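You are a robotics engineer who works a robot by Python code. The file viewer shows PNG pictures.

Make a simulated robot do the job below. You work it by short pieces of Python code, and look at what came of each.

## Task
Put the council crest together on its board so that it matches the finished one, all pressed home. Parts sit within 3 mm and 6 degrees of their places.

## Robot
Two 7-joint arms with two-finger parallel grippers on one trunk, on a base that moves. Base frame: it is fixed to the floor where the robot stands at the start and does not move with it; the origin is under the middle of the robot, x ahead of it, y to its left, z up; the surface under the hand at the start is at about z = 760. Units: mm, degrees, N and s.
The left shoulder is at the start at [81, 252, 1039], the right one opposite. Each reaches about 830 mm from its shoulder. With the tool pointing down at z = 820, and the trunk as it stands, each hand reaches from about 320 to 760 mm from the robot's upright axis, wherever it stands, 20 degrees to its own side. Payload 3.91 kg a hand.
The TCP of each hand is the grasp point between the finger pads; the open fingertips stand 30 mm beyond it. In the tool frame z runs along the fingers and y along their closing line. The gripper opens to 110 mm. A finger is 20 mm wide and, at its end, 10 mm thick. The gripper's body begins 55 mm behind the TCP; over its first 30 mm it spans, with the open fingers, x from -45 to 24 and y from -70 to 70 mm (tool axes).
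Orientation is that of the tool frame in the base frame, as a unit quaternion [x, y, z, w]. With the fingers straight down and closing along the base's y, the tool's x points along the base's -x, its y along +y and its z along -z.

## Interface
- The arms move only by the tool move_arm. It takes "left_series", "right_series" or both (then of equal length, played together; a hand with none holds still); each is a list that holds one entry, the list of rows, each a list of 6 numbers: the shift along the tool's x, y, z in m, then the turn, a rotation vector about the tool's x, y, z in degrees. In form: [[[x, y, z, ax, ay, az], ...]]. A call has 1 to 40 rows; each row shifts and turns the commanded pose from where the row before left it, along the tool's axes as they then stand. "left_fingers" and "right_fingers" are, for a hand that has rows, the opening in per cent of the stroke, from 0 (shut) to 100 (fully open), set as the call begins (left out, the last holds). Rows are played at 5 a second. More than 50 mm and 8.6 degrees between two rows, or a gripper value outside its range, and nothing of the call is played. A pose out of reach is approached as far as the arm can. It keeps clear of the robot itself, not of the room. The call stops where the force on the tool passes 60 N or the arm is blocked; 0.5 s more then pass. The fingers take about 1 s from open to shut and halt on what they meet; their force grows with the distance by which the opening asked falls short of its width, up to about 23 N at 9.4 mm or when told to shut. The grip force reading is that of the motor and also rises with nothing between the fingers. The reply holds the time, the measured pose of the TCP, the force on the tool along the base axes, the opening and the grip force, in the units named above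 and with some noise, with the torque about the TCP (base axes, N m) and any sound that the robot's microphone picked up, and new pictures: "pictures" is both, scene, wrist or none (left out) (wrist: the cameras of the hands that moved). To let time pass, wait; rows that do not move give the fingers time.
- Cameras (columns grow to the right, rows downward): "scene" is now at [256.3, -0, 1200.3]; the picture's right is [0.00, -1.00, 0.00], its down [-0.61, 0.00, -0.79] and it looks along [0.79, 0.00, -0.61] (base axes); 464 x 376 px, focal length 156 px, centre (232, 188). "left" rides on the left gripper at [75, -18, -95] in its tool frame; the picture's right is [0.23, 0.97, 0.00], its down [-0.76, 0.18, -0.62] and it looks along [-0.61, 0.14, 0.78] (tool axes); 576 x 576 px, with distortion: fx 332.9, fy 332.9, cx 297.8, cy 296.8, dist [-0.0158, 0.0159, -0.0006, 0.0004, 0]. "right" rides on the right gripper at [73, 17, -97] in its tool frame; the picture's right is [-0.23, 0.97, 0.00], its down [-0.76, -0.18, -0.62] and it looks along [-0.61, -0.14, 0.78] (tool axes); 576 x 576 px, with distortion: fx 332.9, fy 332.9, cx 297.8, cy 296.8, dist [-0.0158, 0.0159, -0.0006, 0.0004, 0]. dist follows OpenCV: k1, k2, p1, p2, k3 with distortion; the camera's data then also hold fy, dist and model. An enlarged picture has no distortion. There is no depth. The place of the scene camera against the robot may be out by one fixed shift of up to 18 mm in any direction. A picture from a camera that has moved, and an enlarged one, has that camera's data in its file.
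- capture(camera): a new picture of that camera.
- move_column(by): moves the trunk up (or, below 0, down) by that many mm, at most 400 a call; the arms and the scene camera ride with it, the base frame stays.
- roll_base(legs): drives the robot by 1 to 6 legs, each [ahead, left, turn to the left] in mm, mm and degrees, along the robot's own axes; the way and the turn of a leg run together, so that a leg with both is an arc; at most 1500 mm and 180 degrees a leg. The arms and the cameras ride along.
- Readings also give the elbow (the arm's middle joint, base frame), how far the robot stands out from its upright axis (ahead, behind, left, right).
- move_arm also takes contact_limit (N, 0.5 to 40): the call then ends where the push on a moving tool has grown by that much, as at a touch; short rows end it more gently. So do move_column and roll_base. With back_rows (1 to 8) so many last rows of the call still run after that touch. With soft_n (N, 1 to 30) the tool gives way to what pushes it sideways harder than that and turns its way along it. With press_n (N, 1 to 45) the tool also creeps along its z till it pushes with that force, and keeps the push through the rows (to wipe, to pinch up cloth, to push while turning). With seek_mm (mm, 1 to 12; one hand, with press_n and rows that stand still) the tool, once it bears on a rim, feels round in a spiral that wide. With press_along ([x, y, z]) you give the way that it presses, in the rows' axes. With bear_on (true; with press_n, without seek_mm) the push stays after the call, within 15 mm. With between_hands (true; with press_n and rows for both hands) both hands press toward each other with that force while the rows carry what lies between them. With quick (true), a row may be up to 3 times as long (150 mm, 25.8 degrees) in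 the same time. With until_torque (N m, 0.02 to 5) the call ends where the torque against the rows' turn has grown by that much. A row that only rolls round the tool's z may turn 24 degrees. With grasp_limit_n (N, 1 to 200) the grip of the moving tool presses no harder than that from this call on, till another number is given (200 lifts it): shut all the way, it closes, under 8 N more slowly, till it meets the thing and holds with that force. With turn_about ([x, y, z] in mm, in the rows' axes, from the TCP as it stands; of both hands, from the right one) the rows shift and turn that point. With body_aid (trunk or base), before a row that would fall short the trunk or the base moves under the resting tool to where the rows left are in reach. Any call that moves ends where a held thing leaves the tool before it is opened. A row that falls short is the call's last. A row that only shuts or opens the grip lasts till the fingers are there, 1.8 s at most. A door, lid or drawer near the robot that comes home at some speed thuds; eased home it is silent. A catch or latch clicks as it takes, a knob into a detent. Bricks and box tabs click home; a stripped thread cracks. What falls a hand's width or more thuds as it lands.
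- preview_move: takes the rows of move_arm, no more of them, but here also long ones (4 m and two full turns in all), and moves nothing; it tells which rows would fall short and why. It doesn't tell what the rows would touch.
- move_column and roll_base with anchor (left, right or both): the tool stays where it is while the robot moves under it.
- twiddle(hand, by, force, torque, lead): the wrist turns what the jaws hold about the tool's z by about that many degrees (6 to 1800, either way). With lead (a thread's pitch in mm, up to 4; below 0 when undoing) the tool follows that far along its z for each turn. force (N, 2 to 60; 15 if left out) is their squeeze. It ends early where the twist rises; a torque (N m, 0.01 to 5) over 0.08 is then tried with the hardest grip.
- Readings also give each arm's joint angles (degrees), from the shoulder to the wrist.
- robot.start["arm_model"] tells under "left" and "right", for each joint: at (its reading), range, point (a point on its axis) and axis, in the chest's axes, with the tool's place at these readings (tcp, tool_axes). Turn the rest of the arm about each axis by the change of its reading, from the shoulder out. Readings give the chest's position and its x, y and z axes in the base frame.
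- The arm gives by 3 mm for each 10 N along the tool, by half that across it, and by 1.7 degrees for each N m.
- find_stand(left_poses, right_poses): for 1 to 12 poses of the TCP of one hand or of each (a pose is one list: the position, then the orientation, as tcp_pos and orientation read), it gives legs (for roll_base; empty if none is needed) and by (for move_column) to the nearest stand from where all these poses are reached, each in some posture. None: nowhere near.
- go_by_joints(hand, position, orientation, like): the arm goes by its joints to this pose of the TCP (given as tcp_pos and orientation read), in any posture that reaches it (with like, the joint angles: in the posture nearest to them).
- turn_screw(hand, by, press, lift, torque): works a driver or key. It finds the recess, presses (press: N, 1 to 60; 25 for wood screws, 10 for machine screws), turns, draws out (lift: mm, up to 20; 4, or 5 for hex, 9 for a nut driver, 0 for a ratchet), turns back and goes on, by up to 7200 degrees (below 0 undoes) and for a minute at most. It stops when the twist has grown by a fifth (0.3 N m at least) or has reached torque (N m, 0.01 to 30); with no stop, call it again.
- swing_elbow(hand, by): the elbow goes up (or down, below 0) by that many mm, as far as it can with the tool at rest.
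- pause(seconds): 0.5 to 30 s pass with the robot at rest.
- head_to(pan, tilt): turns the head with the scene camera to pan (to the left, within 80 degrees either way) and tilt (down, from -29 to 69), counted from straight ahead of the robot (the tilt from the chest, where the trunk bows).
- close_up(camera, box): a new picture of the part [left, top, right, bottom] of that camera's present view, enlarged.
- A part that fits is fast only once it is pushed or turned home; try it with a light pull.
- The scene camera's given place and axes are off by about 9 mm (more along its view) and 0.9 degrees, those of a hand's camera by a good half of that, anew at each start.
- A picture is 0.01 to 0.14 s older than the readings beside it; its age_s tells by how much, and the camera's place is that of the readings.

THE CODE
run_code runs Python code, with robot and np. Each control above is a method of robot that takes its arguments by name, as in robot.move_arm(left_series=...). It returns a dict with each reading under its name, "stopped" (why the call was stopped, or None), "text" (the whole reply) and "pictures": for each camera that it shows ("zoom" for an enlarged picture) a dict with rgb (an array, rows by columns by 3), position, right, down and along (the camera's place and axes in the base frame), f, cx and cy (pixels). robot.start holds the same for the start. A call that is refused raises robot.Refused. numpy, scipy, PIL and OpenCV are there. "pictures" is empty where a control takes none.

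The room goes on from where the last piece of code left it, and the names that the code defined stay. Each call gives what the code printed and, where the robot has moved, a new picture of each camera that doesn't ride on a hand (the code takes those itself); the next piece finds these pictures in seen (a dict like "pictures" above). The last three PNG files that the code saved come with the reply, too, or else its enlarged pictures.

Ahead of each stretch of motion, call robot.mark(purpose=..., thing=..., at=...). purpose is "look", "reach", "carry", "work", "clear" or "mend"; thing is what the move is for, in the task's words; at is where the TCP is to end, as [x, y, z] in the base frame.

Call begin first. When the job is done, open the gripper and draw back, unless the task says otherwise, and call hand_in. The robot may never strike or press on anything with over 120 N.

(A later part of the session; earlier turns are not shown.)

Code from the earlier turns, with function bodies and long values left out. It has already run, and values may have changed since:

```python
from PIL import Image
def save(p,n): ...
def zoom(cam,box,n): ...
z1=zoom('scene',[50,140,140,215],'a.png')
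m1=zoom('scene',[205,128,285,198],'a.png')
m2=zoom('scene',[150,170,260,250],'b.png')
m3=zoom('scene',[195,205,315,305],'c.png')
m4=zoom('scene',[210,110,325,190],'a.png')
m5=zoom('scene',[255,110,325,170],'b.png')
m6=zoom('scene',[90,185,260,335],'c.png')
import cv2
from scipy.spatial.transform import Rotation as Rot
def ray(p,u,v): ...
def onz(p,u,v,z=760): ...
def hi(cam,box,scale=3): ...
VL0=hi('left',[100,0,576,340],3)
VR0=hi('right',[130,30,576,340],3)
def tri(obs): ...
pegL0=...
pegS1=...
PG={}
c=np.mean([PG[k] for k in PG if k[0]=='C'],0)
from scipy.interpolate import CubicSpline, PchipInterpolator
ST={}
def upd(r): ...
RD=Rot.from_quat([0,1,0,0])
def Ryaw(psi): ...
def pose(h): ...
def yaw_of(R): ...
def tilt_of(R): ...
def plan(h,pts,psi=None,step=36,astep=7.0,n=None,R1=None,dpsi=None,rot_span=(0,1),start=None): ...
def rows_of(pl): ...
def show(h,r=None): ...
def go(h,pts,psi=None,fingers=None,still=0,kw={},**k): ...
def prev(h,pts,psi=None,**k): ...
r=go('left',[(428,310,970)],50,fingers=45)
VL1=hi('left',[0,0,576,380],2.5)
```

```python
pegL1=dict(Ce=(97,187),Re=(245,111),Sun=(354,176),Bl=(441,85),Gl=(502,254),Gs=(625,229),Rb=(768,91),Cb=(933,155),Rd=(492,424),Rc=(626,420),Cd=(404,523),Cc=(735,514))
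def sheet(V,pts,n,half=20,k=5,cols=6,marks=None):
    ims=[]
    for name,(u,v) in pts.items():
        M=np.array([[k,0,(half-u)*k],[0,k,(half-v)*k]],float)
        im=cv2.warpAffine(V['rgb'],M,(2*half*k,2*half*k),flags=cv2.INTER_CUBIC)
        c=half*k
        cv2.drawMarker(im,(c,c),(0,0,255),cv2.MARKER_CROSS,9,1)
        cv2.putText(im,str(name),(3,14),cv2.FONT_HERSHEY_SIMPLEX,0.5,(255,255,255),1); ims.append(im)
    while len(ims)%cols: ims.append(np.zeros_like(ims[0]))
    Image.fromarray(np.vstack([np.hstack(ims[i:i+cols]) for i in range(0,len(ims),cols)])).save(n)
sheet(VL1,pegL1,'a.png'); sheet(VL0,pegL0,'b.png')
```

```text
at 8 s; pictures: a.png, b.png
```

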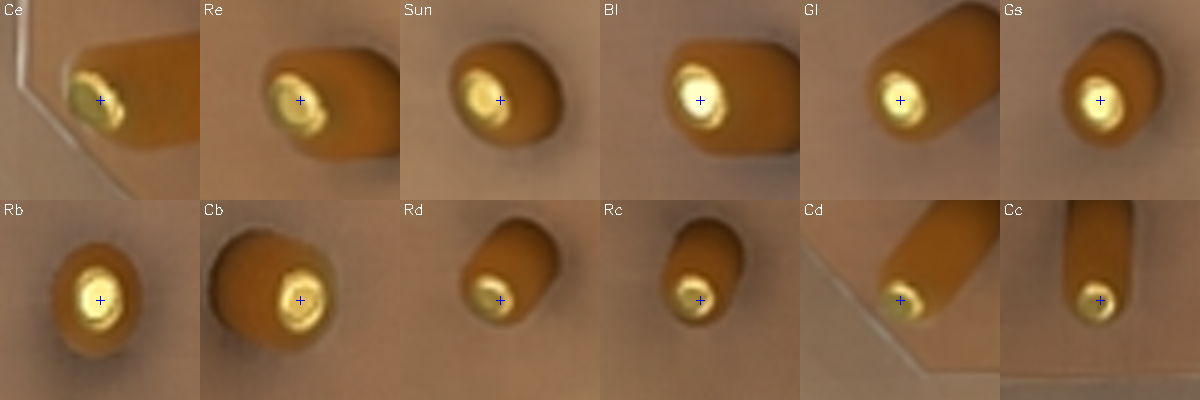

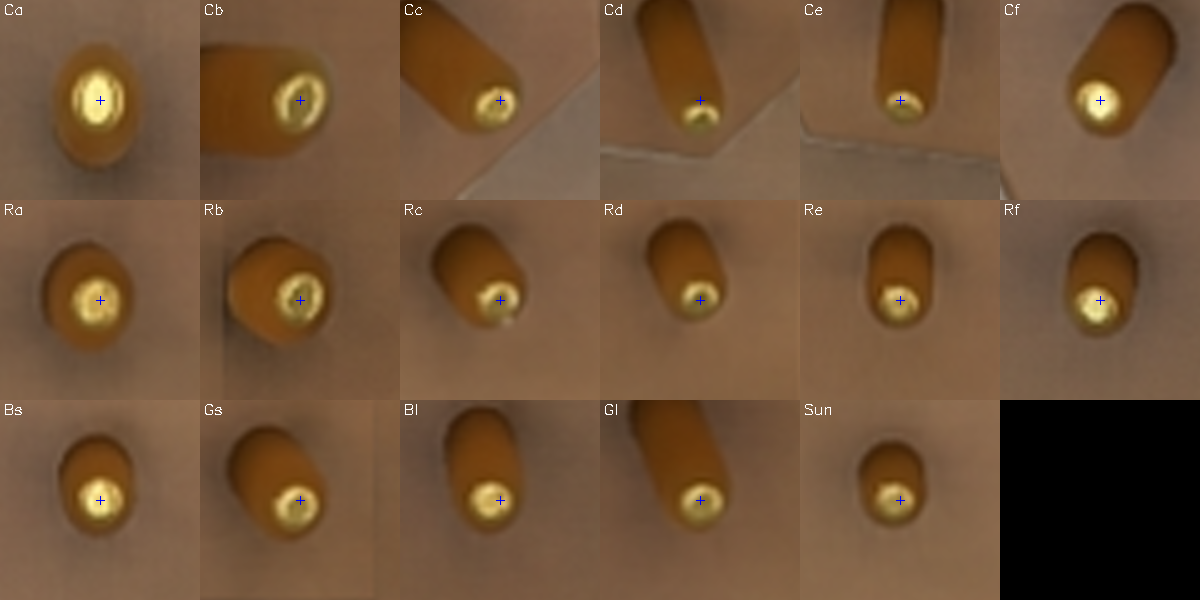

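```python
from scipy.optimize import least_squares
def adj(d,off): 
    return {k:(d[k][0]+off.get(k,(0,0))[0]/5,d[k][1]+off.get(k,(0,0))[1]/5) for k in d}
oL1=adj(pegL1,dict(Ce=(-13,4),Re=(-5,3),Sun=(-18,-3),Bl=(0,-3),Gs=(0,3),Rb=(-3,-2),Cb=(2,2),Rd=(-11,0),Rc=(-8,1),Cd=(0,5),Cc=(-4,5)))
oL0=adj(pegL0,dict(Ca=(-3,-2),Cb=(3,2),Cc=(-3,7),Cd=(2,20),Ce=(4,10),Cf=(-3,2),Ra=(-4,3),Rb=(3,-1),Rc=(0,2),Re=(-1,5),Rf=(-3,6),Gs=(-2,8),Bl=(-10,2),Gl=(2,4),Sun=(-7,2)))
oL0.update(y3a=(1286,420),r1a=(112,437),r1b=(126,20),c3=(1220,645),c2=(1373,724),c4=(860,960))
oL1.update(y3a=(908,585),c3=(763,706),c2=(805,837),c4=(326,741))
oR0=dict(Cf=(1149,468),Rf=(1252,463),Re=(1298,532),Ce=(1271,636),r1b=(914,298),r1a=(885,570),y1b=(634,222),y1a=(754,478),r3b=(301,298),r3a=(387,566),r2b=(616,637),r2a=(649,818),y2b=(537,704),y2a=(577,867),sun=(68,392))
m3['cam']='scene'; m2['cam']='scene'; m6['cam']='scene'; m4['cam']='scene'; m5['cam']='scene'; m1['cam']='scene'; z1['cam']='scene'
OBS=[(VL0,oL0,1.0),(VL1,oL1,1.0),(VR0,oR0,1.5),(m3,pegS1,1.5),
 (m2,dict(c2=(229,150),c3=(269,200),c4=(460,146),y3a=(216,264),y3b=(144,192),c1=(179,164)),1.5),
 (m6,dict(r1a=(54,223),r1b=(94,345),y1a=(143,219),y1b=(248,275),r2a=(130,68),r2b=(178,125),y2a=(153,36),y2b=(200,86),r3a=(283,98),r3b=(356,163),sun=(408,90)),1.5)]
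CAL={c:np.zeros(6) for c in('left','right','scene')}
def campose(V,cal=None):
    cal=CAL[V['cam']] if cal is None else cal
    Rm=np.array([V['right'],V['down'],V['along']],float).T
    U,_,Wt=np.linalg.svd(Rm); Rm=U@Wt
    return np.asarray(V['position'],float)+Rm@cal[:3], Rm@Rot.from_rotvec(cal[3:],degrees=True).as_matrix()
def proj(V,X,cal=None):
    o,Rm=campose(V,cal); c=(np.atleast_2d(X)-o)@Rm
    uv=np.c_[V['cx']+V['f']*c[:,0]/c[:,2]-0.5,V['cy']+V['f']*c[:,1]/c[:,2]-0.5]
    return uv if np.ndim(X)>1 else uv[0]
def ray(V,u,v):
    o,Rm=campose(V); d=Rm@np.array([(u+0.5-V['cx'])/V['f'],(v+0.5-V['cy'])/V['f'],1]); return o,d/np.linalg.norm(d)
CN=['Ca','Cb','Cc','Cd','Ce','Cf']; RN=['Ra','Rb','Rc','Rd','Re','Rf']
def BA(OBS,verbose=True,extra=None):
    names=sorted({k for _,o,_ in OBS for k in o}); ix={k:i for i,k in enumerate(names)}
    X0=[]
    for k in names:
        V,o,_=[t for t in OBS if k in t[1]][0]; X0.append(onz(V,*o[k],785 if k[0].isupper() else 766))
    X0=np.array(X0); cams=['left','right','scene']; nv=len(OBS)
    def unpack(x): return {c:x[6*i:6*i+6] for i,c in enumerate(cams)},x[18:18+6*nv].reshape(nv,6),x[18+6*nv:].reshape(-1,3)
    def res(x,detail=False):
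        cal,jit,X=unpack(x); out=[]; det=[]
        for i,(V,o,s) in enumerate(OBS):
            e=(proj(V,X[[ix[k] for k in o]],cal[V['cam']]+jit[i])-np.array(list(o.values())))
            det.append(e); out.append(e.ravel()/s)
            out.append(jit[i]/(np.array([.15,.15,.15,.03,.03,.03]) if V['cam']!='scene' else np.array([6,6,6,.3,.3,.3])))
        if detail: return det
        for c in('left','right'): out.append(cal[c]/np.array([3,3,4,.4,.4,.4]))
        out.append(cal['scene']/np.array([9,9,12,.7,.7,.7]))
        C=X[[ix[k] for k in CN]]; c=C.mean(0); d=C-c
        zc=(d[:,0]+1j*d[:,1])*np.exp(1j*np.pi/3*np.arange(6)); zc=zc-zc.mean()
        out+= [zc.real/.1,zc.imag/.1,d[:,2]/.1]
        Rr=X[[ix[k] for k in RN]]-c; rr=np.hypot(Rr[:,0],Rr[:,1]); out+=[(rr-rr.mean())/.1,(Rr[:,2]-Rr[:,2].mean())/.1]
        for grp in(['y1a','y1b','y2a','y2b','y3a','y3b'],['r1a','r1b','r2a','r2b','r3a','r3b'],['c1','c2','c3','c4']):
            zz=np.array([X[ix[k],2] for k in grp if k in ix]); out.append((zz-zz.mean())/.4)
        Rad=np.hypot(d[:,0],d[:,1]).mean()
        for b in('y1','y2','y3','r1','r2','r3'): out.append([(np.linalg.norm(X[ix[b+'a']]-X[ix[b+'b']])-Rad)/.3])
        out.append((X[:,2]-X0[:,2])/30)
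        if extra: out.append(extra(cal,{k:X[ix[k]] for k in names}))
        return np.concatenate([np.ravel(o) for o in out])
    s=least_squares(res,np.r_[np.concatenate([CAL[c] for c in cams]),np.zeros(6*nv),X0.ravel()],loss='soft_l1',f_scale=2,x_scale='jac')
    cal,jit,X=unpack(s.x); cov=np.linalg.pinv(s.jac.T@s.jac); sd=np.sqrt(np.diag(cov))
    for i,c in enumerate(cams): CAL[c]=cal[c].copy(); print(c,np.round(cal[c],2).tolist(),'sd',np.round(sd[6*i:6*i+6],2).tolist())
    print('rms px',[round(float(np.sqrt((e**2).mean())),2) for e in res(s.x,True)])
    print('jit',np.round(jit,2).tolist())
    P={k:X[ix[k]] for k in names}
    if verbose:
        for k in names: print(k,P[k],sd[18+6*nv+3*ix[k]:][:3])
    return P
PT=BA(OBS)
```

```text
left [-2.19, 8.41, 5.9, 0.12, -0.36, -0.15] sd [1.09, 2.13, 2.31, 0.15, 0.2, 0.22]
right [-1.39, 0.47, 1.49, 0.24, -0.16, 0.13] sd [2.37, 2.37, 2.57, 0.27, 0.26, 0.24]
scene [-2.68, 10.89, 16.51, 0.42, 0.11, -0.86] sd [4.19, 4.8, 4.19, 0.37, 0.36, 0.32]
rms px [0.21, 0.25, 0.35, 0.5, 0.26, 0.64]
jit [[-0.02, -0.01, 0.01, 0.0, -0.0, -0.0], [0.01, 0.03, -0.0, -0.0, 0.0, -0.0], [-0.0, 0.0, 0.0, 0.0, -0.0, 0.0], [-0.13, 0.94, 0.75, 0.02, 0.04, -0.04], [0.66, 0.43, 0.22, -0.02, 0.02, -0.07], [-1.72, 2.84, 2.48, 0.08, -0.04, -0.02]]
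Bl [471.6 209.7 790.1] [1.4 0.9 3.5]
Bs [449.1 198.5 786.7] [1.3 0.9 4.5]
Ca [372.  166.9 793. ] [0.8 0.6 3.3]
Cb [361.9 281.9 793. ] [0.7 0.8 3.3]
Cc [456.4 348.2 793. ] [1.3 1.4 3.3]
Cd [561.1 299.5 793. ] [1.9 1.5 3.3]
Ce [571.3 184.5 793. ] [2.  1.3 3.3]
Cf [476.7 118.2 793. ] [1.5 1.1 3.3]
Gl [479.  248.3 797. ] [1.4 1.  3.6]
Gs [445.9 259.2 789.7] [1.2 1.  3.7]
Ra [399.7 204.7 785.6] [0.9 0.7 3.3]
Rb [395.8 249.5 785.6] [0.8 0.7 3.3]
Rc [475.4 305.4 785.6] [1.4 1.2 3.3]
Rd [516.1 286.4 785.6] [1.6 1.3 3.3]
Re [524.6 189.5 785.6] [1.7 1.1 3.3]
Rf [487.8 163.7 785.6] [1.5 1.  3.3]
Sun [510.  213.1 782.8] [1.7 1.1 3.7]
c1 [461.6 545.9 762.7] [2.9 4.7 4.3]
c2 [509.5 529.5 762.7] [2.4 4.  4.3]
c3 [492.7 445.7 762.7] [2.  3.  4.3]
c4 [685.1 372.6 762.6] [3.8 2.7 4.3]
r1a [511.2  21.2 768.8] [1.9 1.5 3.5]
r1b [396.2  32.3 768.9] [1.3 1.2 3.5]
r2a [ 632.9 -105.9  768.9] [3.1 2.6 3.6]
r2b [ 517.4 -105.   768.8] [2.5 2.3 3.6]
r3a [ 456.5 -201.6  768.8] [2.4 2.8 3.5]
r3b [ 341.1 -200.4  768.8] [2.1 2.7 3.6]
sun [ 351.5 -304.   773.5] [ 3.5  6.8 12.5]
y1a [455.7 -33.4 764.8] [2.  1.8 3.9]
y1b [346.1 -69.8 764.8] [1.7 1.8 3.9]
y2a [ 664.  -151.7  764.8] [3.8 2.9 3.9]
y2b [ 548.5 -150.5  764.7] [3.2 2.6 3.9]
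y3a [413.5 416.1 764.7] [1.3 2.3 3.9]
y3b [415.2 531.5 764.8] [2.5 3.  3.9]
at 8 s; pictures: none, as the robot has not moved
```

```python
def handeye(V,p,R):
    o,Rm=campose(V,np.zeros(6)); return R.inv().apply(o-p),R.inv().as_matrix()@Rm
he0=handeye(VL0,np.array(robot.start['left_tcp_pos']),Rot.from_quat(robot.start['left_orientation']))
he1=handeye(VL1,*pose('left')); heR=handeye(VR0,*pose('right'))
for h in (he0,he1,heR): print(np.round(h[0],2).tolist(),np.round(h[1].T,4).tolist())
HE={'left':((he0[0]+he1[0])/2,Rot.from_matrix([he0[1],he1[1]]).mean().as_matrix()),'right':heR}
def toolpose(V):
    o,Rm=campose(V,np.zeros(6)); t,Rh=HE[V['cam']]; Rt=Rm@Rh.T; return o-Rt@t,Rot.from_matrix(Rt)
def t2w(V,x): p,R=toolpose(V); return p+R.apply(x)
def w2t(V,X): p,R=toolpose(V); return R.inv().apply(X-p)
def on_tool(V,u,v,axis,val):
    o,d=ray(V,u,v); p,R=toolpose(V); o=R.inv().apply(o-p); d=R.inv().apply(d); return o+d*(val-o[axis])/d[axis]
for V,uvs in ((VL0,[(216,559),(217,692),(1001,731),(943,835)]),(VL1,[(622,507),(921,574),(883,665)]),(VR0,[(157,675),(208,773),(913,514),(911,640)])):
    print([on_tool(V,u,v,2,30) for u,v in uvs])
```

```text
[76.74, -18.35, -96.3] [[0.2273, 0.9738, 0.0009], [-0.7616, 0.1783, -0.6231], [-0.6069, 0.1409, 0.7821]]
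[78.13, -18.44, -95.9] [[0.2272, 0.9738, 0.0039], [-0.762, 0.1803, -0.622], [-0.6064, 0.1383, 0.783]]
[73.47, 17.15, -97.3] [[-0.2298, 0.9732, 0.0017], [-0.7597, -0.1783, -0.6254], [-0.6083, -0.145, 0.7803]]
[array([ 10.5, -56.1,  30. ]), array([ -8.8, -56. ,  30. ]), array([10.7, 53.6, 30. ]), array([-8. , 53.5, 30. ])]
[array([ 10.7, -26.3,  30. ]), array([10.6, 24.1, 30. ]), array([-8.1, 23.8, 30. ])]
[array([  9.5, -52.3,  30. ]), array([ -9. , -52.4,  30. ]), array([ 9.1, 55.5, 30. ]), array([-10.2,  55.5,  30. ])]
at 8 s; pictures: none, as the robot has not moved
```

```python
r=upd(robot.pause(seconds=0.5)); show('left',r)
v=robot.capture(camera='left')['pictures']['left']; v['cam']='left'
print(v['position'],VL1['position'],np.round(v['along'],4).tolist(),np.round(VL1['along'],4).tolist())
h=handeye(v,*pose('left')); print(np.round(h[0],2).tolist(),np.round(h[1].T,4).tolist())
print(ST['left_orientation'],ST['chest position'],ST['robot x, y, heading'])
robot.mark(purpose='look',thing='finished crest',at=[428,310,970])
r=upd(robot.head_to(pan=35,tilt=38))
```

```text
left t 8.3 p [427.5 310.2 970.6] yaw 50.16 tilt [0.0, 0.0] F [-0.7, -0.5, 0.1] M [0.03, 0.01, 0.01] open 49.0 grip 0.0 q [140.2, 65.8, -87.1, 120.3, -74.7, 101.9, -73.6] stopped: None
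[ 391.5  238.3 1066.5] [ 391.5  238.4 1066.3] [0.283, 0.5542, -0.7828] [0.2823, 0.5543, -0.783]
[78.27, -18.42, -95.9] [[0.226, 0.9741, 0.0038], [-0.762, 0.1793, -0.6222], [-0.6068, 0.1377, 0.7828]]
[-0.424, 0.906, 0.0, 0.0] [63.1, 0.2, 1051.9] [0.5, -3.2, -0.2]
at 10 s; pictures: scene
```

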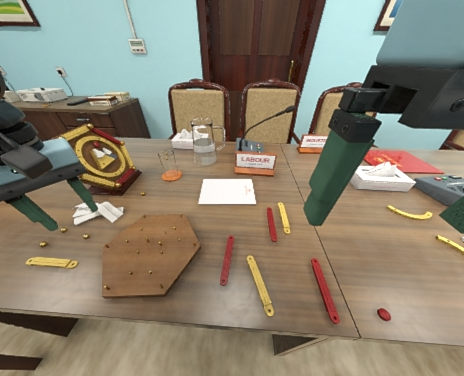

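```python
print(r['text'])
print({k:np.round(v,3).tolist() for k,v in seen['scene'].items() if k!='rgb'})
VS3=hi('scene',[0,110,240,310],6); save(VS3,'a.png'); print(VS3['position'],VS3['spread'],np.round(VS3['along'],3).tolist())
```

```text
time_s: 9.9
left_tcp_pos: [427.5, 310.2, 970.7]
left_orientation: [-0.424, 0.906, 0.0, 0.0]
left_contact_force: [-0.1, 0.4, 0.1]
left_moment: [0.02, -0.01, 0.02]
left_opening: 49.0
left_gripper_force: 0.1
left_joint angles: [140.2, 65.8, -87.1, 120.3, -74.7, 101.9, -73.6]
left_elbow: [238.6, 541.9, 1088.2]
right_tcp_pos: [345.5, -117.3, 1098.8]
right_orientation: [-0.001, 1.0, 0.0, 0.001]
right_contact_force: [0.9, -1.7, 0.0]
right_moment: [-0.02, -0.01, -0.01]
right_opening: 110.0
right_gripper_force: 0.1
right_joint angles: [140.4, 28.6, -59.9, 116.7, -56.7, 115.0, -80.3]
right_elbow: [367.4, -390.7, 1142.9]
trunk travel left (down, up): [-300.0, 214.0]
robot x, y, heading: [0.5, -3.2, -0.2]
stands out: [485.0, 315.0, 611.0, 462.0]
chest position: [63.1, 0.2, 1051.9]
chest axes: [[0.8339, 0.0, -0.5519], [0.0, 1.0, 0.0], [0.5519, 0.0, 0.8339]]
head pan, tilt: [2.7, 40.6]
cut short: leg 1
{'position': [252.4, 5.1, 1196.3], 'right': [0.048, -0.999, 0.0], 'down': [-0.651, -0.031, -0.759], 'along': [0.758, 0.036, -0.651], 'f': 155.5, 'cx': 232.0, 'cy': 188.0, 'age_s': 0.044}
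[ 252.4    5.1 1196.3] [0. 0. 0.] [0.758, 0.036, -0.651]
at 10 s; pictures: a.png
```

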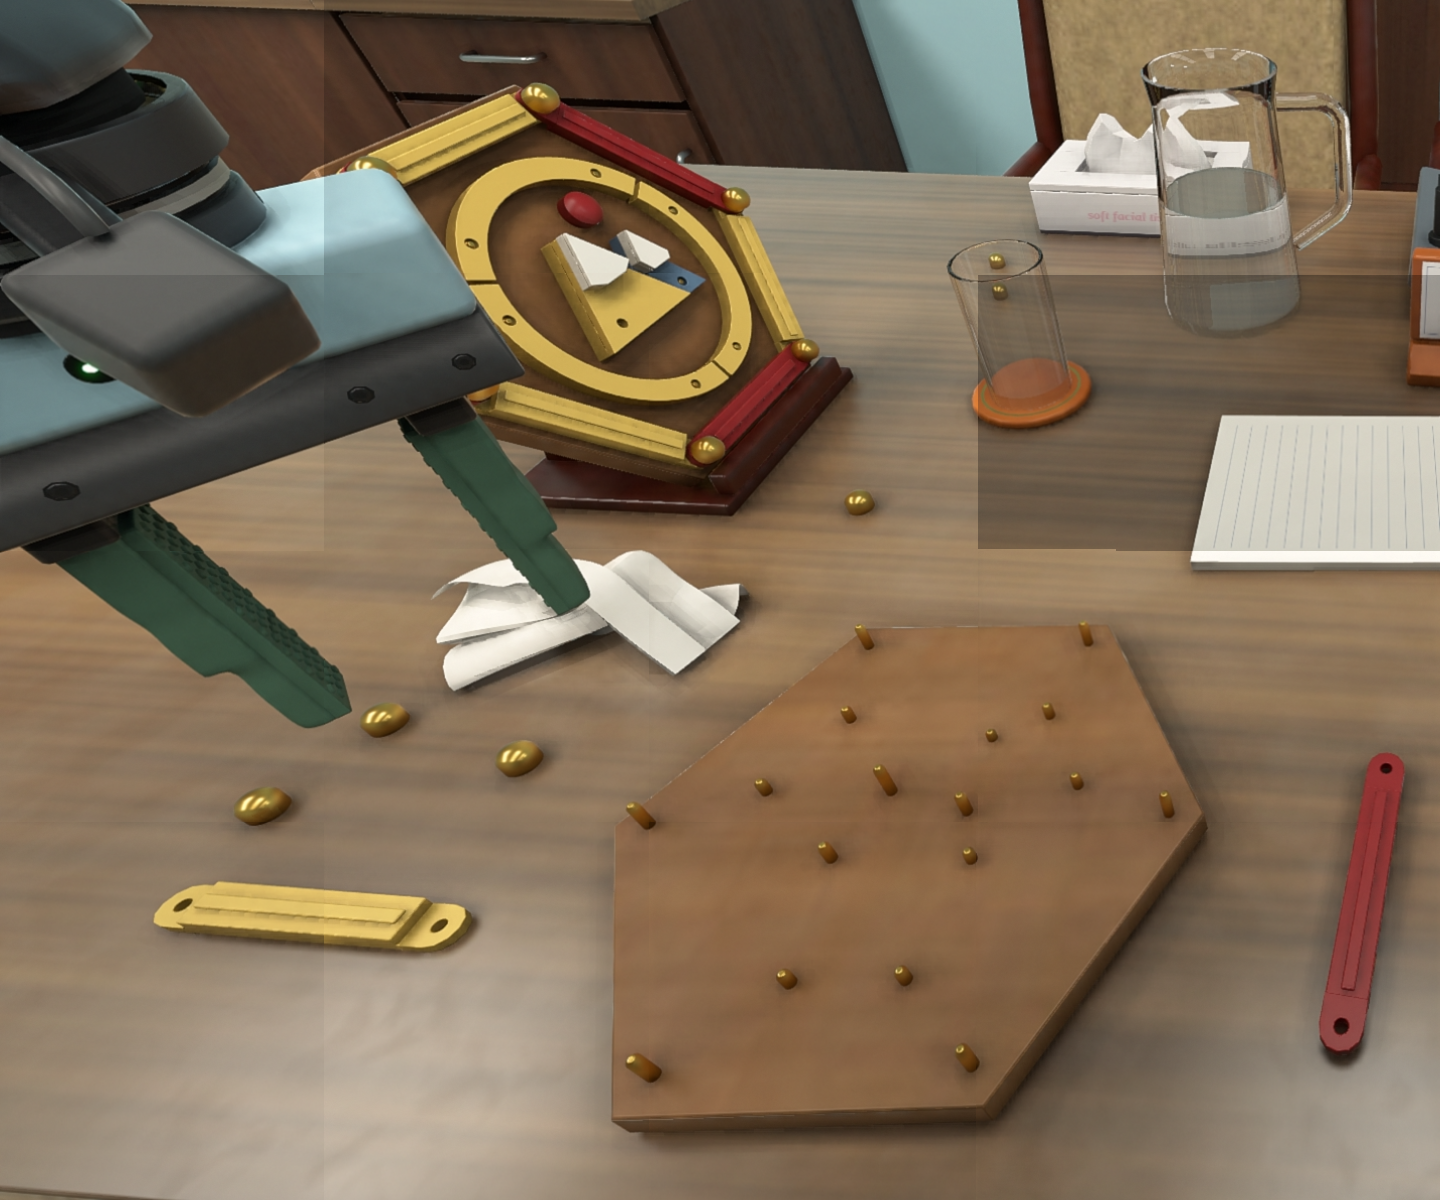

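```python
for uv in [(996,261),(999,292),(859,502),(519,758),(385,719),(262,805)]: 
    X=onz(VS3,*uv,764); print(uv,X,np.round(np.linalg.norm(X-VS3['position'])))
print('glass base',onz(VS3,1032,392,760),'jug',onz(VS3,1232,305,760),'far edge',onz(VS3,900,171,760),'near edge',onz(VS3,100,1195,760))
a=zoom('scene',[148,140,190,174],'a.png')
# rectify model using ring holes
ring=np.array([[-66.9,-22.5],[-66.9,22.5],[14,69.2],[53,46.7],[53,-46.7],[14,-69.2]])
src=np.array([[737,346],[695,384],[509,320],[470,244],[596,173],[673,210]],float)
k=4; dst=np.c_[600-ring[:,1]*k,550-ring[:,0]*k]
Hm,_=cv2.findHomography(src,dst); Image.fromarray(cv2.warpPerspective(VS3['rgb'],Hm,(1200,1100),flags=cv2.INTER_CUBIC)).save('b.png')
print(cv2.perspectiveTransform(src[None],Hm)[0]-dst)
C=np.mean([PT[k] for k in CN],0); th=np.degrees(np.angle(np.mean([(complex(*(PT[k]-C)[:2]))*np.exp(1j*np.pi/3*i) for i,k in enumerate(CN)])))+150
print(C,th)
for k in CN+RN+['Bs','Bl','Gs','Gl','Sun']: print(k,Rot.from_euler('z',-th,degrees=True).apply(PT[k]-C))
```

```text
(996, 261) [1013.3  409.   764. ] 964.0
(999, 292) [958.3 385.1 764. ] 911.0
(859, 502) [686.6 373.6 764. ] 715.0
(519, 758) [493.  448.3 764. ] 664.0
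(385, 719) [510.2 533.  764. ] 729.0
(262, 805) [461.4 548.8 764. ] 725.0
glass base [819.8 307.7 760. ] jug [958.9 180.7 760. ] far edge [1212.7  593.4  760. ] near edge [318.3 465.8 760. ]
[[-1.9  0.9]
 [ 1.7  1. ]
 [ 2.1 -2.6]
 [-3.6  1.5]
 [ 3.1  2.6]
 [-1.4 -3.4]]
[466.6 233.2 793. ] 5.0461010932741885
Ca [-100.   -57.7   -0. ]
Cb [-100.    57.7   -0. ]
Cc [ -0.  115.5  -0. ]
Cd [100.   57.7  -0. ]
Ce [100.  -57.7   0. ]
Cf [  -0.  -115.5   -0. ]
Ra [-69.1 -22.5  -7.5]
Rb [-69.1  22.5  -7.5]
Rc [15.1 71.1 -7.4]
Rd [54.  48.6 -7.5]
Re [ 53.9 -48.7  -7.5]
Rf [ 15.  -71.1  -7.5]
Bs [-20.5 -33.1  -6.3]
Bl [  3.  -23.9  -2.9]
Gs [-18.3  27.7  -3.3]
Gl [13.7 13.9  4. ]
Sun [ 41.5 -23.9 -10.2]
at 10 s; pictures: a.png, b.png
```

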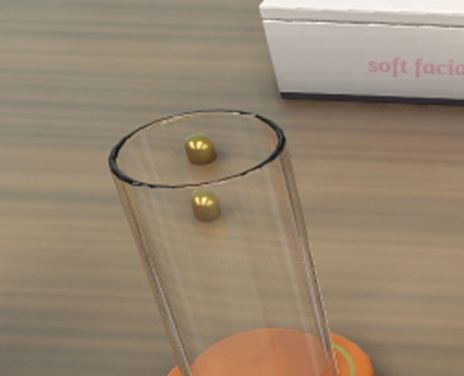

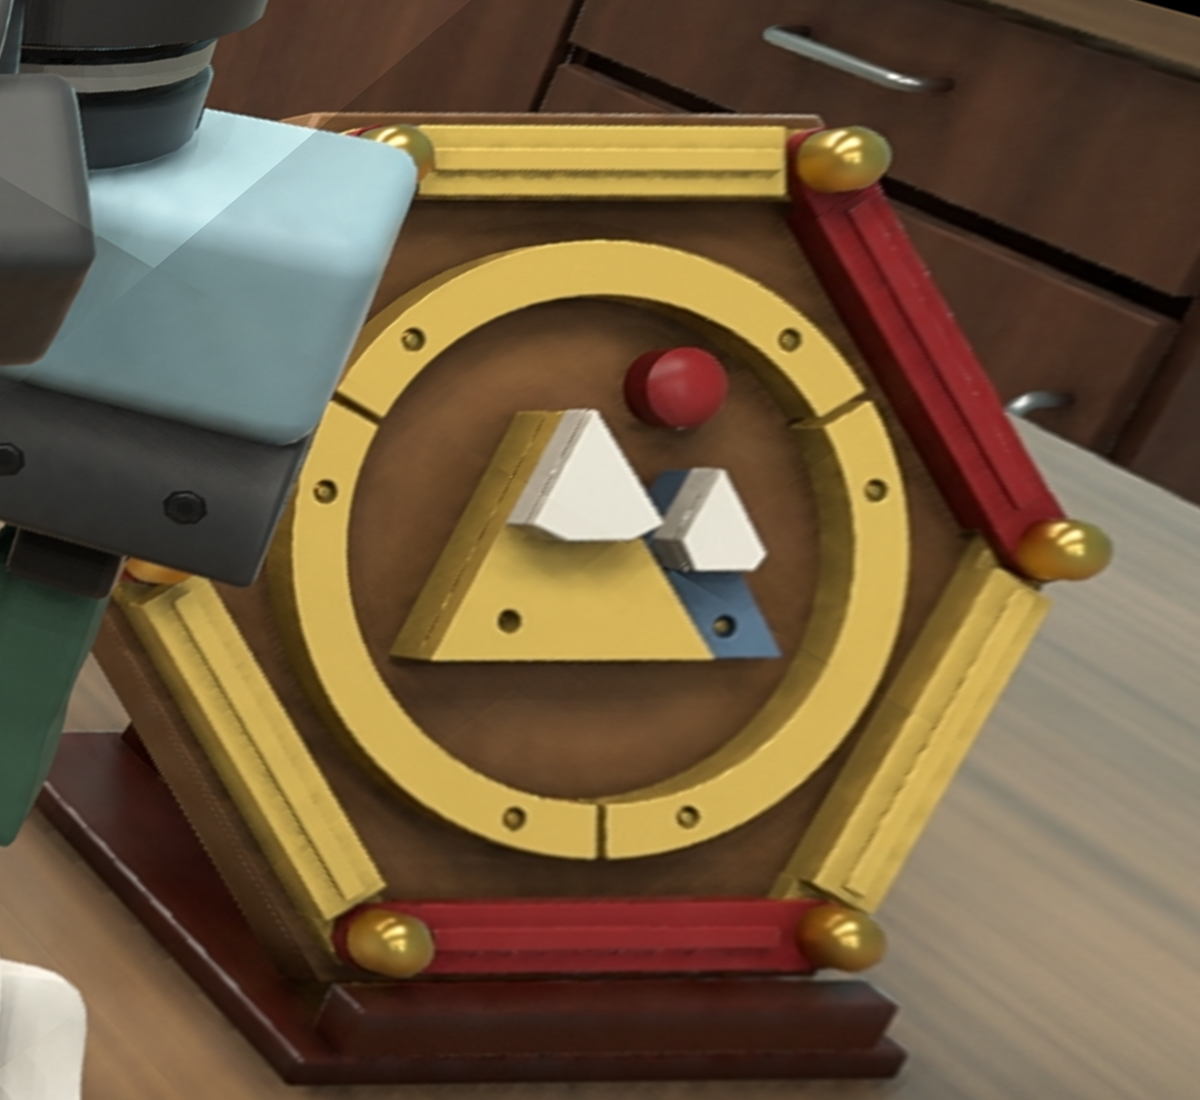

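```python
robot.mark(purpose='reach',thing='yellow bar (left)',at=[414,474,792])
r=go('left',[(417,440,905),(414.5,474,850)],89.2,still=1)
VL2=hi('left',[60,0,520,380],3); save(VL2,'a.png'); print(VL2['position'],toolpose(VL2)[0],yaw_of(toolpose(VL2)[1]))
for k in('y3a','y3b','c1','c2','c3','Cc'): print(k,proj(VL2,PT[k]))
```

```text
left t 11.9 p [415.4 473.4 848.4] yaw 89.11 tilt [0.24, 0.08] F [-0.7, 0.1, 0.0] M [0.02, -0.02, 0.0] open 49.0 grip 0.2 q [125.3, 87.4, -92.1, 113.6, -90.1, 89.5, -64.7] stopped: None
[429.7 396.3 943.7] [412.6 474.1 847.6] 89.12114387038515
y3a [817.7 205.2]
y3b [665.6 827.4]
c1 [450.2 836.4]
c2 [220.8 732.6]
c3 [283.3 297.2]
Cc [ 558.2 -908.4]
at 12 s; pictures: scene, a.png
```

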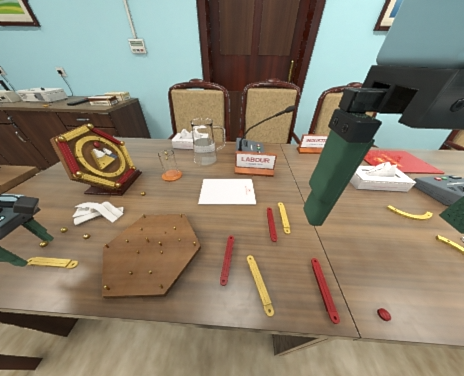

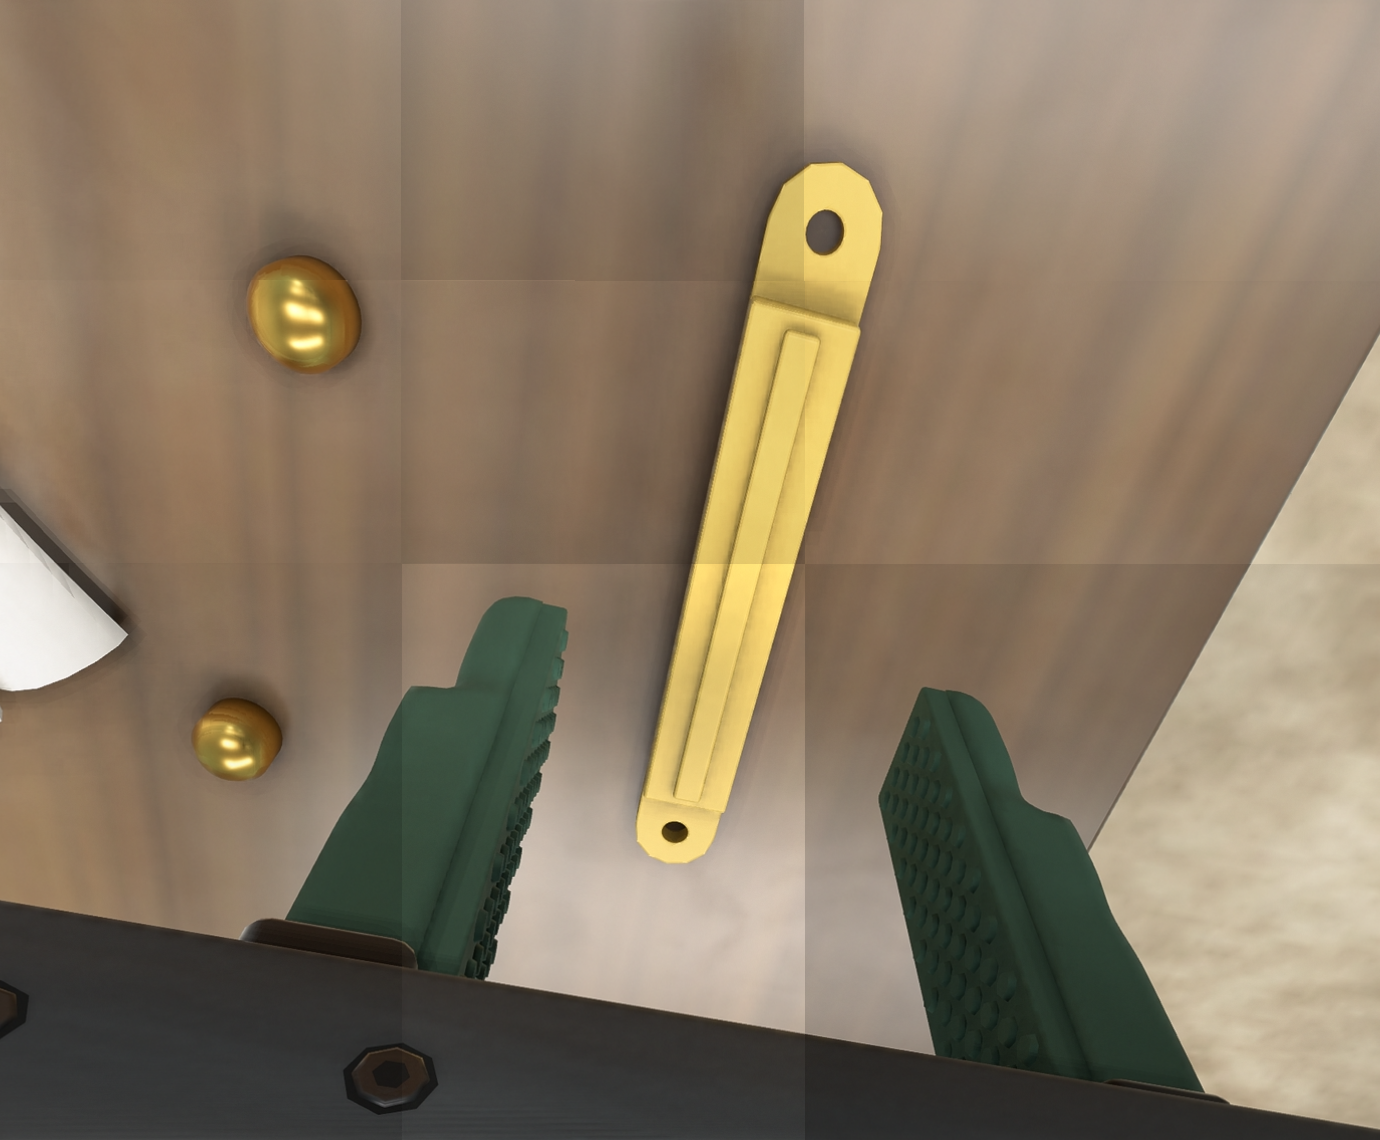

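```python
oL2=dict(y3a=(825,232),y3b=(675,832),c3=(304,314),c2=(237,739))
oS3=dict(Ca=(961,1050),Cb=(632,1059),Cc=(631,806),Cd=(859,627),Ce=(1084,625),Cf=(1165,796),Ra=(900,971),Rb=(782,974),Rc=(759,782),Rd=(845,709),Re=(1047,706),Rf=(1075,775),Bs=(968,851),Bl=(959,796),Gs=(822,846),Gl=(877,768),Sun=(990,732),
 y3a=(439,925),y3b=(183,905),r1a=(1386,768),r1b=(1341,1025),c1=(262,805),c2=(385,719),c3=(519,758),c4=(859,502))
VL0['tcp']=(np.array(robot.start['left_tcp_pos']),Rot.from_quat(robot.start['left_orientation']))
VL1['tcp']=(np.array([427.4,310.2,970.4]),Ryaw(50.16)); VL2['tcp']=pose('left'); VR0['tcp']=(np.array([345.5,-117.3,1098.9]),Rot.from_quat([-0.001,1,0,0.001]))
OBS+=[(VL2,oL2,1.5),(VS3,oS3,2)]
PT=BA(OBS,False); calA={c:CAL[c].copy() for c in CAL}
print({k:PT[k] for k in('y3a','y3b','Ca','Cd','c3')}, np.linalg.norm(PT['Ca']-PT['Cd'])/2)
def viaTCP(V):
    if 'tcp' not in V: return V
    W=dict(V); p,R=V['tcp']; t,Rh=HE[V['cam']]; Rm=R.as_matrix()@Rh
    W.update(position=p+R.apply(t),right=Rm[:,0],down=Rm[:,1],along=Rm[:,2]); return W
PB=BA([(viaTCP(V),o,s) for V,o,s in OBS],False); calB={c:CAL[c].copy() for c in CAL}
print({k:PB[k] for k in('y3a','y3b','Ca','Cd','c3')}, np.linalg.norm(PB['Ca']-PB['Cd'])/2)
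CAL.update({c:calA[c].copy() for c in CAL})
```

```text
left [-1.85, 8.95, 5.31, 0.09, 0.1, -0.74] sd [0.93, 2.06, 2.32, 0.13, 0.15, 0.18]
right [-1.23, 2.07, 3.14, 0.05, 0.2, -0.37] sd [2.19, 2.44, 2.61, 0.26, 0.24, 0.22]
scene [-4.29, 11.42, 17.01, 0.59, -0.2, -1.46] sd [3.44, 4.05, 3.7, 0.27, 0.27, 0.25]
rms px [0.26, 0.32, 0.43, 0.51, 0.29, 0.71, 0.56, 0.65]
jit [[-0.1, 0.01, 0.03, -0.0, -0.02, -0.02], [0.26, -0.0, 0.03, 0.0, 0.05, 0.02], [-0.0, 0.0, 0.0, 0.0, 0.0, -0.0], [1.12, 1.48, -0.7, -0.03, -0.01, -0.04], [0.37, 1.45, -1.52, -0.05, 0.02, -0.07], [-2.82, 1.02, 3.27, 0.1, -0.05, 0.06], [-0.11, 0.01, -0.06, 0.0, -0.02, -0.01], [-0.6, 0.36, 2.59, 0.08, 0.0, -0.13]]
{'y3a': array([410.8, 419.1, 761.9]), 'y3b': array([410.8, 534.8, 762. ]), 'Ca': array([372.3, 167. , 792.9]), 'Cd': array([560.1, 302.4, 792.9]), 'c3': array([489.7, 448.7, 761.5])} 115.80061868104205
left [-1.33, 9.09, 5.25, 0.25, -0.46, 0.13] sd [0.91, 2.03, 2.26, 0.13, 0.15, 0.16]
right [-1.23, -0.75, -0.07, 0.42, -0.28, 0.27] sd [2.17, 2.37, 2.48, 0.27, 0.24, 0.21]
scene [-5.88, 13.16, 15.53, 0.58, 0.47, -0.84] sd [3.45, 4.08, 3.6, 0.27, 0.27, 0.23]
rms px [0.22, 0.28, 0.35, 0.52, 0.31, 0.63, 0.47, 0.6]
jit [[0.02, 0.03, 0.01, -0.01, 0.01, 0.0], [-0.04, -0.1, 0.0, 0.02, -0.01, 0.0], [-0.0, -0.0, -0.0, 0.0, -0.0, 0.0], [-0.66, -0.02, 0.96, 0.0, 0.02, -0.0], [-0.47, -0.01, 0.46, -0.03, 0.02, -0.04], [0.65, 3.02, 0.71, 0.05, -0.05, -0.04], [0.01, 0.07, -0.0, -0.01, 0.0, -0.0], [-2.03, 1.84, 1.13, 0.07, 0.09, -0.06]]
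{'y3a': array([413.2, 418.1, 763.3]), 'y3b': array([415.3, 533.6, 763. ]), 'Ca': array([370.3, 167.8, 793. ]), 'Cd': array([560.3, 299.7, 793. ]), 'c3': array([492.4, 446.1, 763. ])} 115.61923283708204
at 12 s; pictures: none, as the robot has not moved
```

```python
def fixview(V):
    if 'given' not in V: V['given']={k:V[k] for k in('position','right','down','along')}
    V.update({k:viaTCP(V)[k] for k in('position','right','down','along')}); return V
for V in(VL0,VL1,VL2,VR0): fixview(V)
def toolpose(V): return V['tcp']
FING=[(VL0,109.7,[(1,-1,(216,559)),(-1,-1,(217,692)),(1,1,(1001,731)),(-1,1,(943,835))]),
      (VL2,49.0,[(1,-1,(567,609)),(1,1,(921,688)),(-1,1,(879,799))]),
      (VR0,110.0,[(1,-1,(157,675)),(-1,-1,(208,773)),(1,1,(913,514)),(-1,1,(911,640))])]
def fing(cal,P):
    out=[]
    for V,op,L in FING:
        for sx,sy,uv in L: out.append((proj(V,t2w(V,[sx*9.6,sy*op/2,30]),cal[V['cam']])-uv)/4)
    return np.concatenate(out)
CAL.update({c:calB[c].copy() for c in CAL})
PT=BA(OBS,True,fing); print(fing(CAL,PT)*4)
def look(h,box=(60,0,520,380),scale=3,name='a.png'):
    V=hi(h,list(box),scale); V['tcp']=pose(h); V['open']=ST[h+'_opening']; fixview(V)
    if name: save(V,name)
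    return V
```

```text
left [-1.63, 10.07, 6.46, 0.36, -0.27, 0.0] sd [0.32, 0.36, 0.62, 0.1, 0.09, 0.09]
right [-2.61, 1.56, -0.76, 0.48, -0.23, 0.03] sd [0.49, 0.57, 0.71, 0.16, 0.12, 0.13]
scene [-4.88, 12.51, 15.74, 0.55, 0.3, -0.94] sd [3.33, 3.57, 3.19, 0.27, 0.24, 0.21]
rms px [0.25, 0.3, 0.38, 0.51, 0.29, 0.65, 0.53, 0.63]
jit [[0.04, 0.03, -0.03, -0.01, 0.01, -0.0], [-0.07, -0.12, 0.0, 0.02, -0.02, 0.0], [0.01, -0.01, 0.01, 0.0, -0.0, 0.0], [-1.01, 0.59, 0.57, -0.0, 0.01, -0.0], [-0.69, 0.35, 0.41, -0.04, 0.01, -0.02], [1.31, 1.56, 0.79, 0.07, -0.04, -0.08], [0.0, 0.07, 0.01, -0.01, 0.0, -0.0], [-1.71, 2.11, 1.54, 0.07, 0.07, -0.04]]
Bl [471.3 211.  788.3] [0.6 0.4 1.5]
Bs [448.9 199.9 783. ] [0.7 0.5 2.2]
Ca [370.9 168.2 790.9] [0.4 0.3 1.2]
Cb [360.9 284.  790.9] [0.3 0.4 1.2]
Cc [456.1 350.6 790.9] [0.4 0.6 1.2]
Cd [561.4 301.4 790.9] [0.7 0.6 1.2]
Ce [571.5 185.6 790.9] [0.8 0.5 1.2]
Cf [476.2 119.  790.9] [0.7 0.4 1.2]
Gl [478.8 249.9 794.9] [0.6 0.4 1.7]
Gs [445.6 261.1 786.8] [0.5 0.4 1.7]
Ra [398.9 206.1 783.4] [0.4 0.4 1.2]
Rb [394.9 251.3 783.5] [0.4 0.3 1.2]
Rc [475.1 307.4 783.5] [0.5 0.5 1.2]
Rd [516.1 288.2 783.4] [0.6 0.5 1.2]
Re [524.5 190.6 783.4] [0.7 0.4 1.2]
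Rf [487.5 164.8 783.4] [0.7 0.4 1.2]
Sun [509.9 214.4 780.5] [0.8 0.4 1.7]
c1 [460.9 547.4 761.5] [1.1 1.8 1.3]
c2 [509.2 531.6 761.5] [0.6 1.  1.3]
c3 [492.4 447.7 761.5] [0.5 0.6 1.2]
c4 [684.6 373.8 761.4] [1.2 0.9 1.3]
r1a [510.9  21.3 766.3] [0.9 0.6 1.3]
r1b [395.2  32.4 766.4] [0.7 0.5 1.3]
r2a [ 633.8 -107.1  766.4] [1.7 1.1 1.4]
r2b [ 517.5 -106.3  766.3] [1.5 0.9 1.4]
r3a [ 456.1 -203.9  766.4] [1.3 1.2 1.4]
r3b [ 339.8 -202.8  766.4] [1.1 1.2 1.4]
sun [ 350.3 -307.5  771.4] [ 2.7  6.  11.9]
y1a [455.2 -34.1 761.9] [1.  0.8 1.1]
y1b [344.9 -70.7 761.8] [0.9 0.8 1.1]
y2a [ 665.6 -153.4  761.9] [1.8 1.2 1.1]
y2b [ 549.3 -152.2  761.8] [1.6 1.1 1.1]
y3a [413.  419.2 762. ] [0.3 0.4 1. ]
y3b [414.6 535.3 761.7] [0.5 0.7 1. ]
[ 1.7  0.3  1.  -0.9 -0.8 -0.4 -0.9  2.2  4.5  1.5 -0.8 -1.1 -3.2  0.6 -1.6  1.5 -0.1  3.2  0.1 -0.6  0.2 -2.7]
at 12 s; pictures: none, as the robot has not moved
```

```python
def touch(h,dz,lim=3,back=1.2,step=1.5,**kw):
    n=int(np.ceil(dz/step)); rows=[[0,0,dz/n/1000,0,0,0]]*n
    a={}
    if back: rows=rows+[[0,0,-back/1000,0,0,0]]; a['back_rows']=1
    r=upd(robot.move_arm(**{h+'_series':[rows]},contact_limit=lim,**a,**kw)); show(h,r); return r
r=go('left',[(413.8,477.2,793)],89.2,fingers=32)
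r=touch('left',8,lim=3,back=1.5,step=1.0)
```

```text
left t 13.2 p [412.7 478.  794.1] yaw 89.19 tilt [-0.32, 0.16] F [0.5, -0.3, -0.3] M [-0.01, 0.01, -0.01] open 35.0 grip 0.1 q [118.9, 86.9, -95.2, 112.3, -93.8, 81.3, -65.2] stopped: None
left t 15.5 p [414.4 477.8 791. ] yaw 89.03 tilt [-0.32, 0.16] F [0.5, -0.1, -0.4] M [0.01, 0.0, -0.03] open 35.0 grip 0.1 q [118.4, 86.7, -95.2, 112.1, -94.0, 80.8, -65.2] stopped: None
  >> a touch in row 7; it went on from row 9
at 16 s; pictures: scene
```

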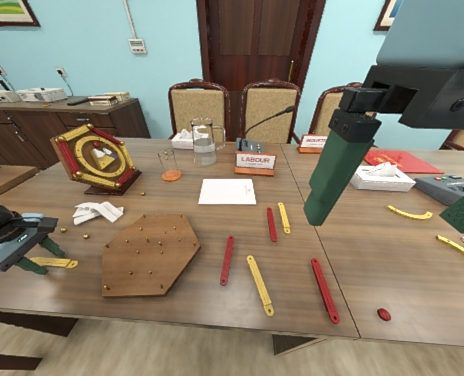

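```python
def grip(h,pc,n=1,**kw):
    r=upd(robot.move_arm(**{h+'_series':[[[0.]*6]*n],h+'_fingers':float(pc)},**kw)); show(h,r); return r
r=grip('left',0)
VL3=look('left',(160,0,440,380),3)
print(VL3['given']['position'],VL3['position'])
```

```text
left t 16.3 p [414.3 477.9 792.5] yaw 89.03 tilt [-0.32, 0.16] F [0.4, 0.9, -0.3] M [0.02, 0.01, 0.02] open 17.2 grip 22.9 q [118.5, 86.7, -95.1, 112.1, -94.0, 80.9, -65.3] stopped: None
[430.5 401.7 886.9] [431.9 400.4 888.7]
at 16 s; pictures: scene, a.png
```

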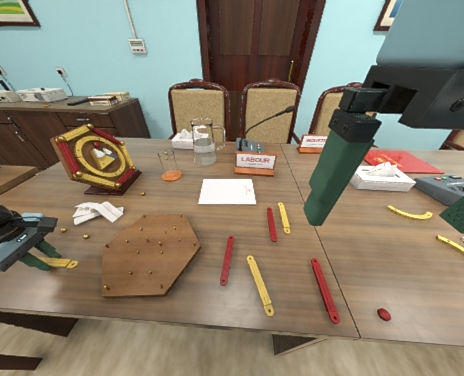

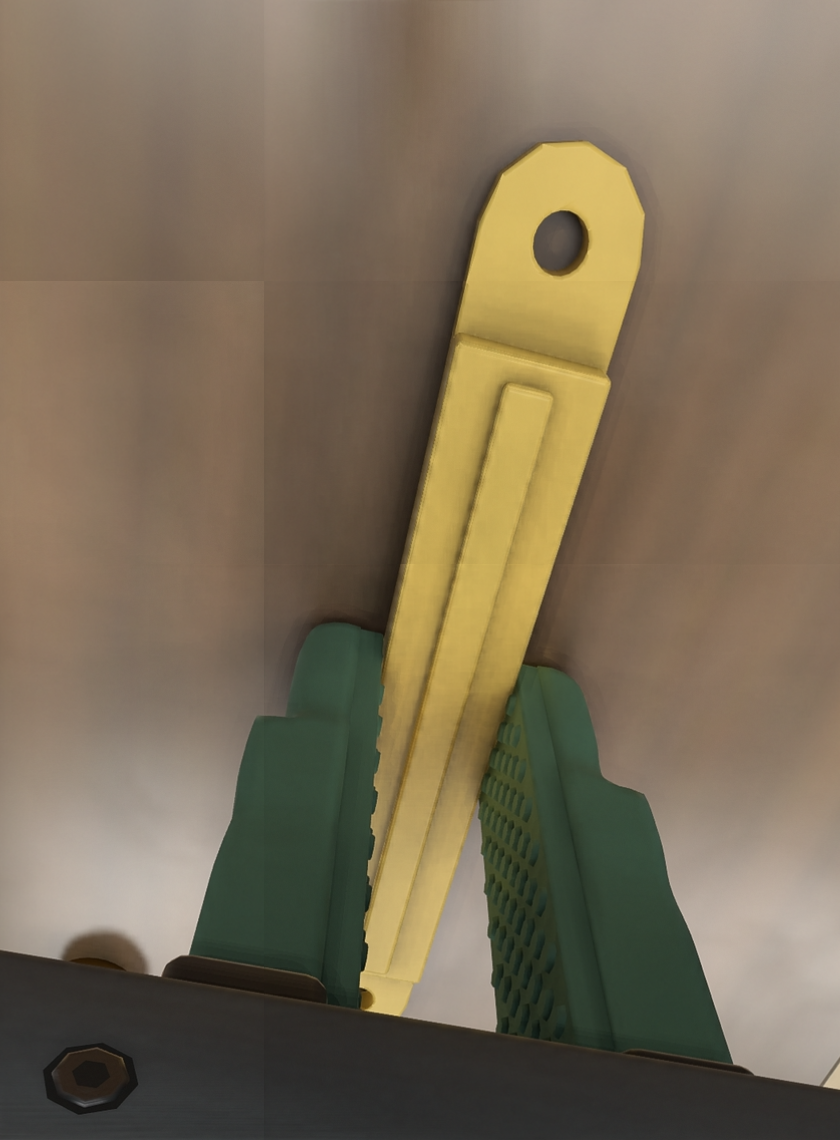

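```python
for zt in(26,27,28,29,30,31):
    A=on_tool(VL3,561,243,2,zt); B=on_tool(VL3,362,999,2,zt); print(zt,A,B,round(np.linalg.norm(A-B),1),t2w(VL3,A))
print([on_tool(VL3,u,v,2,30) for u,v in[(384,635),(520,665)]])
print([on_tool(VL3,u,v,2,25) for u,v in[(459,338),(609,378),(422,981)]])
print([on_tool(VL3,u,v,2,29.5) for u,v in[(533,243),(588,243),(561,210),(561,276)]])
print([tri([(VL2,a),(VL3,b)]) for a,b in [((825,232),(561,243)),((753,299),(459,338)),((860,328),(609,378)),((675,832),(362,999))]])
```

```text
26 [57.8 -0.5 26. ] [-54.3   0.6  26. ] 112.1 [413.6 420.  766.7]
27 [57.7 -0.3 27. ] [-55.3   0.7  27. ] 113.0 [413.5 420.1 765.7]
28 [57.7 -0.2 28. ] [-56.3   0.9  28. ] 113.9 [413.4 420.1 764.7]
29 [57.6 -0.1 29. ] [-57.2   1.   29. ] 114.9 [413.2 420.2 763.7]
30 [57.6  0.1 30. ] [-58.2   1.1  30. ] 115.8 [413.1 420.3 762.7]
31 [57.5  0.2 31. ] [-59.2   1.3  31. ] 116.7 [412.9 420.3 761.7]
[array([ 9.6, -9.2, 30. ]), array([ 9.6,  9.9, 30. ])]
[array([47.1, -8.7, 25. ]), array([47. ,  8.5, 25. ]), array([-46.9,   9.4,  25. ])]
[array([56.9, -2.9, 29.5]), array([58.2,  2.8, 29.5]), array([60.4, -0.9, 29.5]), array([54.7,  1. , 29.5])]
[(array([413. , 419.7, 762.3]), [0.6, 0.6]), (array([423.6, 426.8, 792.1]), [0.3, 0.3]), (array([405.6, 429.8, 772.2]), [0.5, 0.5]), (array([415.1, 529.8, 768.8]), [0.2, 0.2])]
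at 16 s; pictures: none, as the robot has not moved
```

```python
def place_pose(hA,hB,pA,pB):
    """TCP xy and yaw that put tool-frame holes hA,hB over pegs pA,pB"""
    hA,hB,pA,pB=[np.asarray(v,float) for v in(hA,hB,pA,pB)]
    d=RD.apply(hA-hB); e=pA-pB
    psi=(np.degrees(np.arctan2(e[1],e[0])-np.arctan2(d[1],d[0]))+180)%360-180
    return ((pA+pB)/2-Ryaw(psi).apply((hA+hB)/2))[:2],psi
hA,hB=np.array([57.6,0.1,30]),np.array([-58.2,1.1,30])
xy,psi=place_pose(hA,hB,PT['Ce'],PT['Cd']); print(xy,psi)
robot.mark(purpose='carry',thing='yellow bar to the top side',at=[xy[0],xy[1],808])
r=go('left',[(418,472,835),(490,360,875),(xy[0]-4,xy[1]+6,862),(xy[0],xy[1],842)],psi,still=2)
VL4=look('left',(60,0,576,400),2.7)
def overlay(V,P,name='a.png',col=(0,0,255)):
    im=V['rgb'].copy()
    for k,X in P.items():
        o,Rm=campose(V)
        if (np.asarray(X)-o)@Rm[:,2]<20: continue
        u,v=proj(V,np.asarray(X,float))
        if 0<=u<im.shape[1] and 0<=v<im.shape[0]:
            cv2.drawMarker(im,(int(round(u)),int(round(v))),col,cv2.MARKER_CROSS,9,1); cv2.putText(im,k,(int(u)+12,int(v)-10),cv2.FONT_HERSHEY_SIMPLEX,0.5,col,1)
            print(k,(round(u,1),round(v,1)),end='; ')
    print(); Image.fromarray(im).save(name)
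PEGS=CN+RN+['Bs','Bl','Gs','Gl','Sun']
overlay(VL4,{**{k:PT[k] for k in PEGS},'hA':t2w(VL4,hA),'hB':t2w(VL4,hB)})
```

```text
[567.1 243.2] 94.47592010169245
left t 19.2 p [565.1 241.3 841.2] yaw 94.62 tilt [0.1, -0.4] F [0.2, 0.0, -0.8] M [0.0, 0.02, 0.01] open 17.2 grip 22.6 q [121.4, 42.7, -89.5, 92.4, -91.5, 89.6, -35.8] stopped: None
Cc (np.float64(916.0), np.float64(1058.2)); Cd (np.float64(588.5), np.float64(834.9)); Ce (np.float64(743.0), np.float64(208.8)); Rb (np.float64(1370.7), np.float64(826.6)); Rc (np.float64(924.8), np.float64(916.1)); Rd (np.float64(802.2), np.float64(818.6)); Re (np.float64(1007.6), np.float64(348.8)); Rf (np.float64(1325.2), np.float64(249.3)); Bs (np.float64(1351.5), np.float64(543.8)); Bl (np.float64(1218.1), np.float64(576.1)); Gs (np.float64(1155.9), np.float64(814.0)); Gl (np.float64(1066.2), np.float64(757.4)); Sun (np.float64(1001.8), np.float64(511.8)); hA (np.float64(775.1), np.float64(218.3)); hB (np.float64(595.5), np.float64(899.0));
at 19 s; pictures: scene, a.png
```

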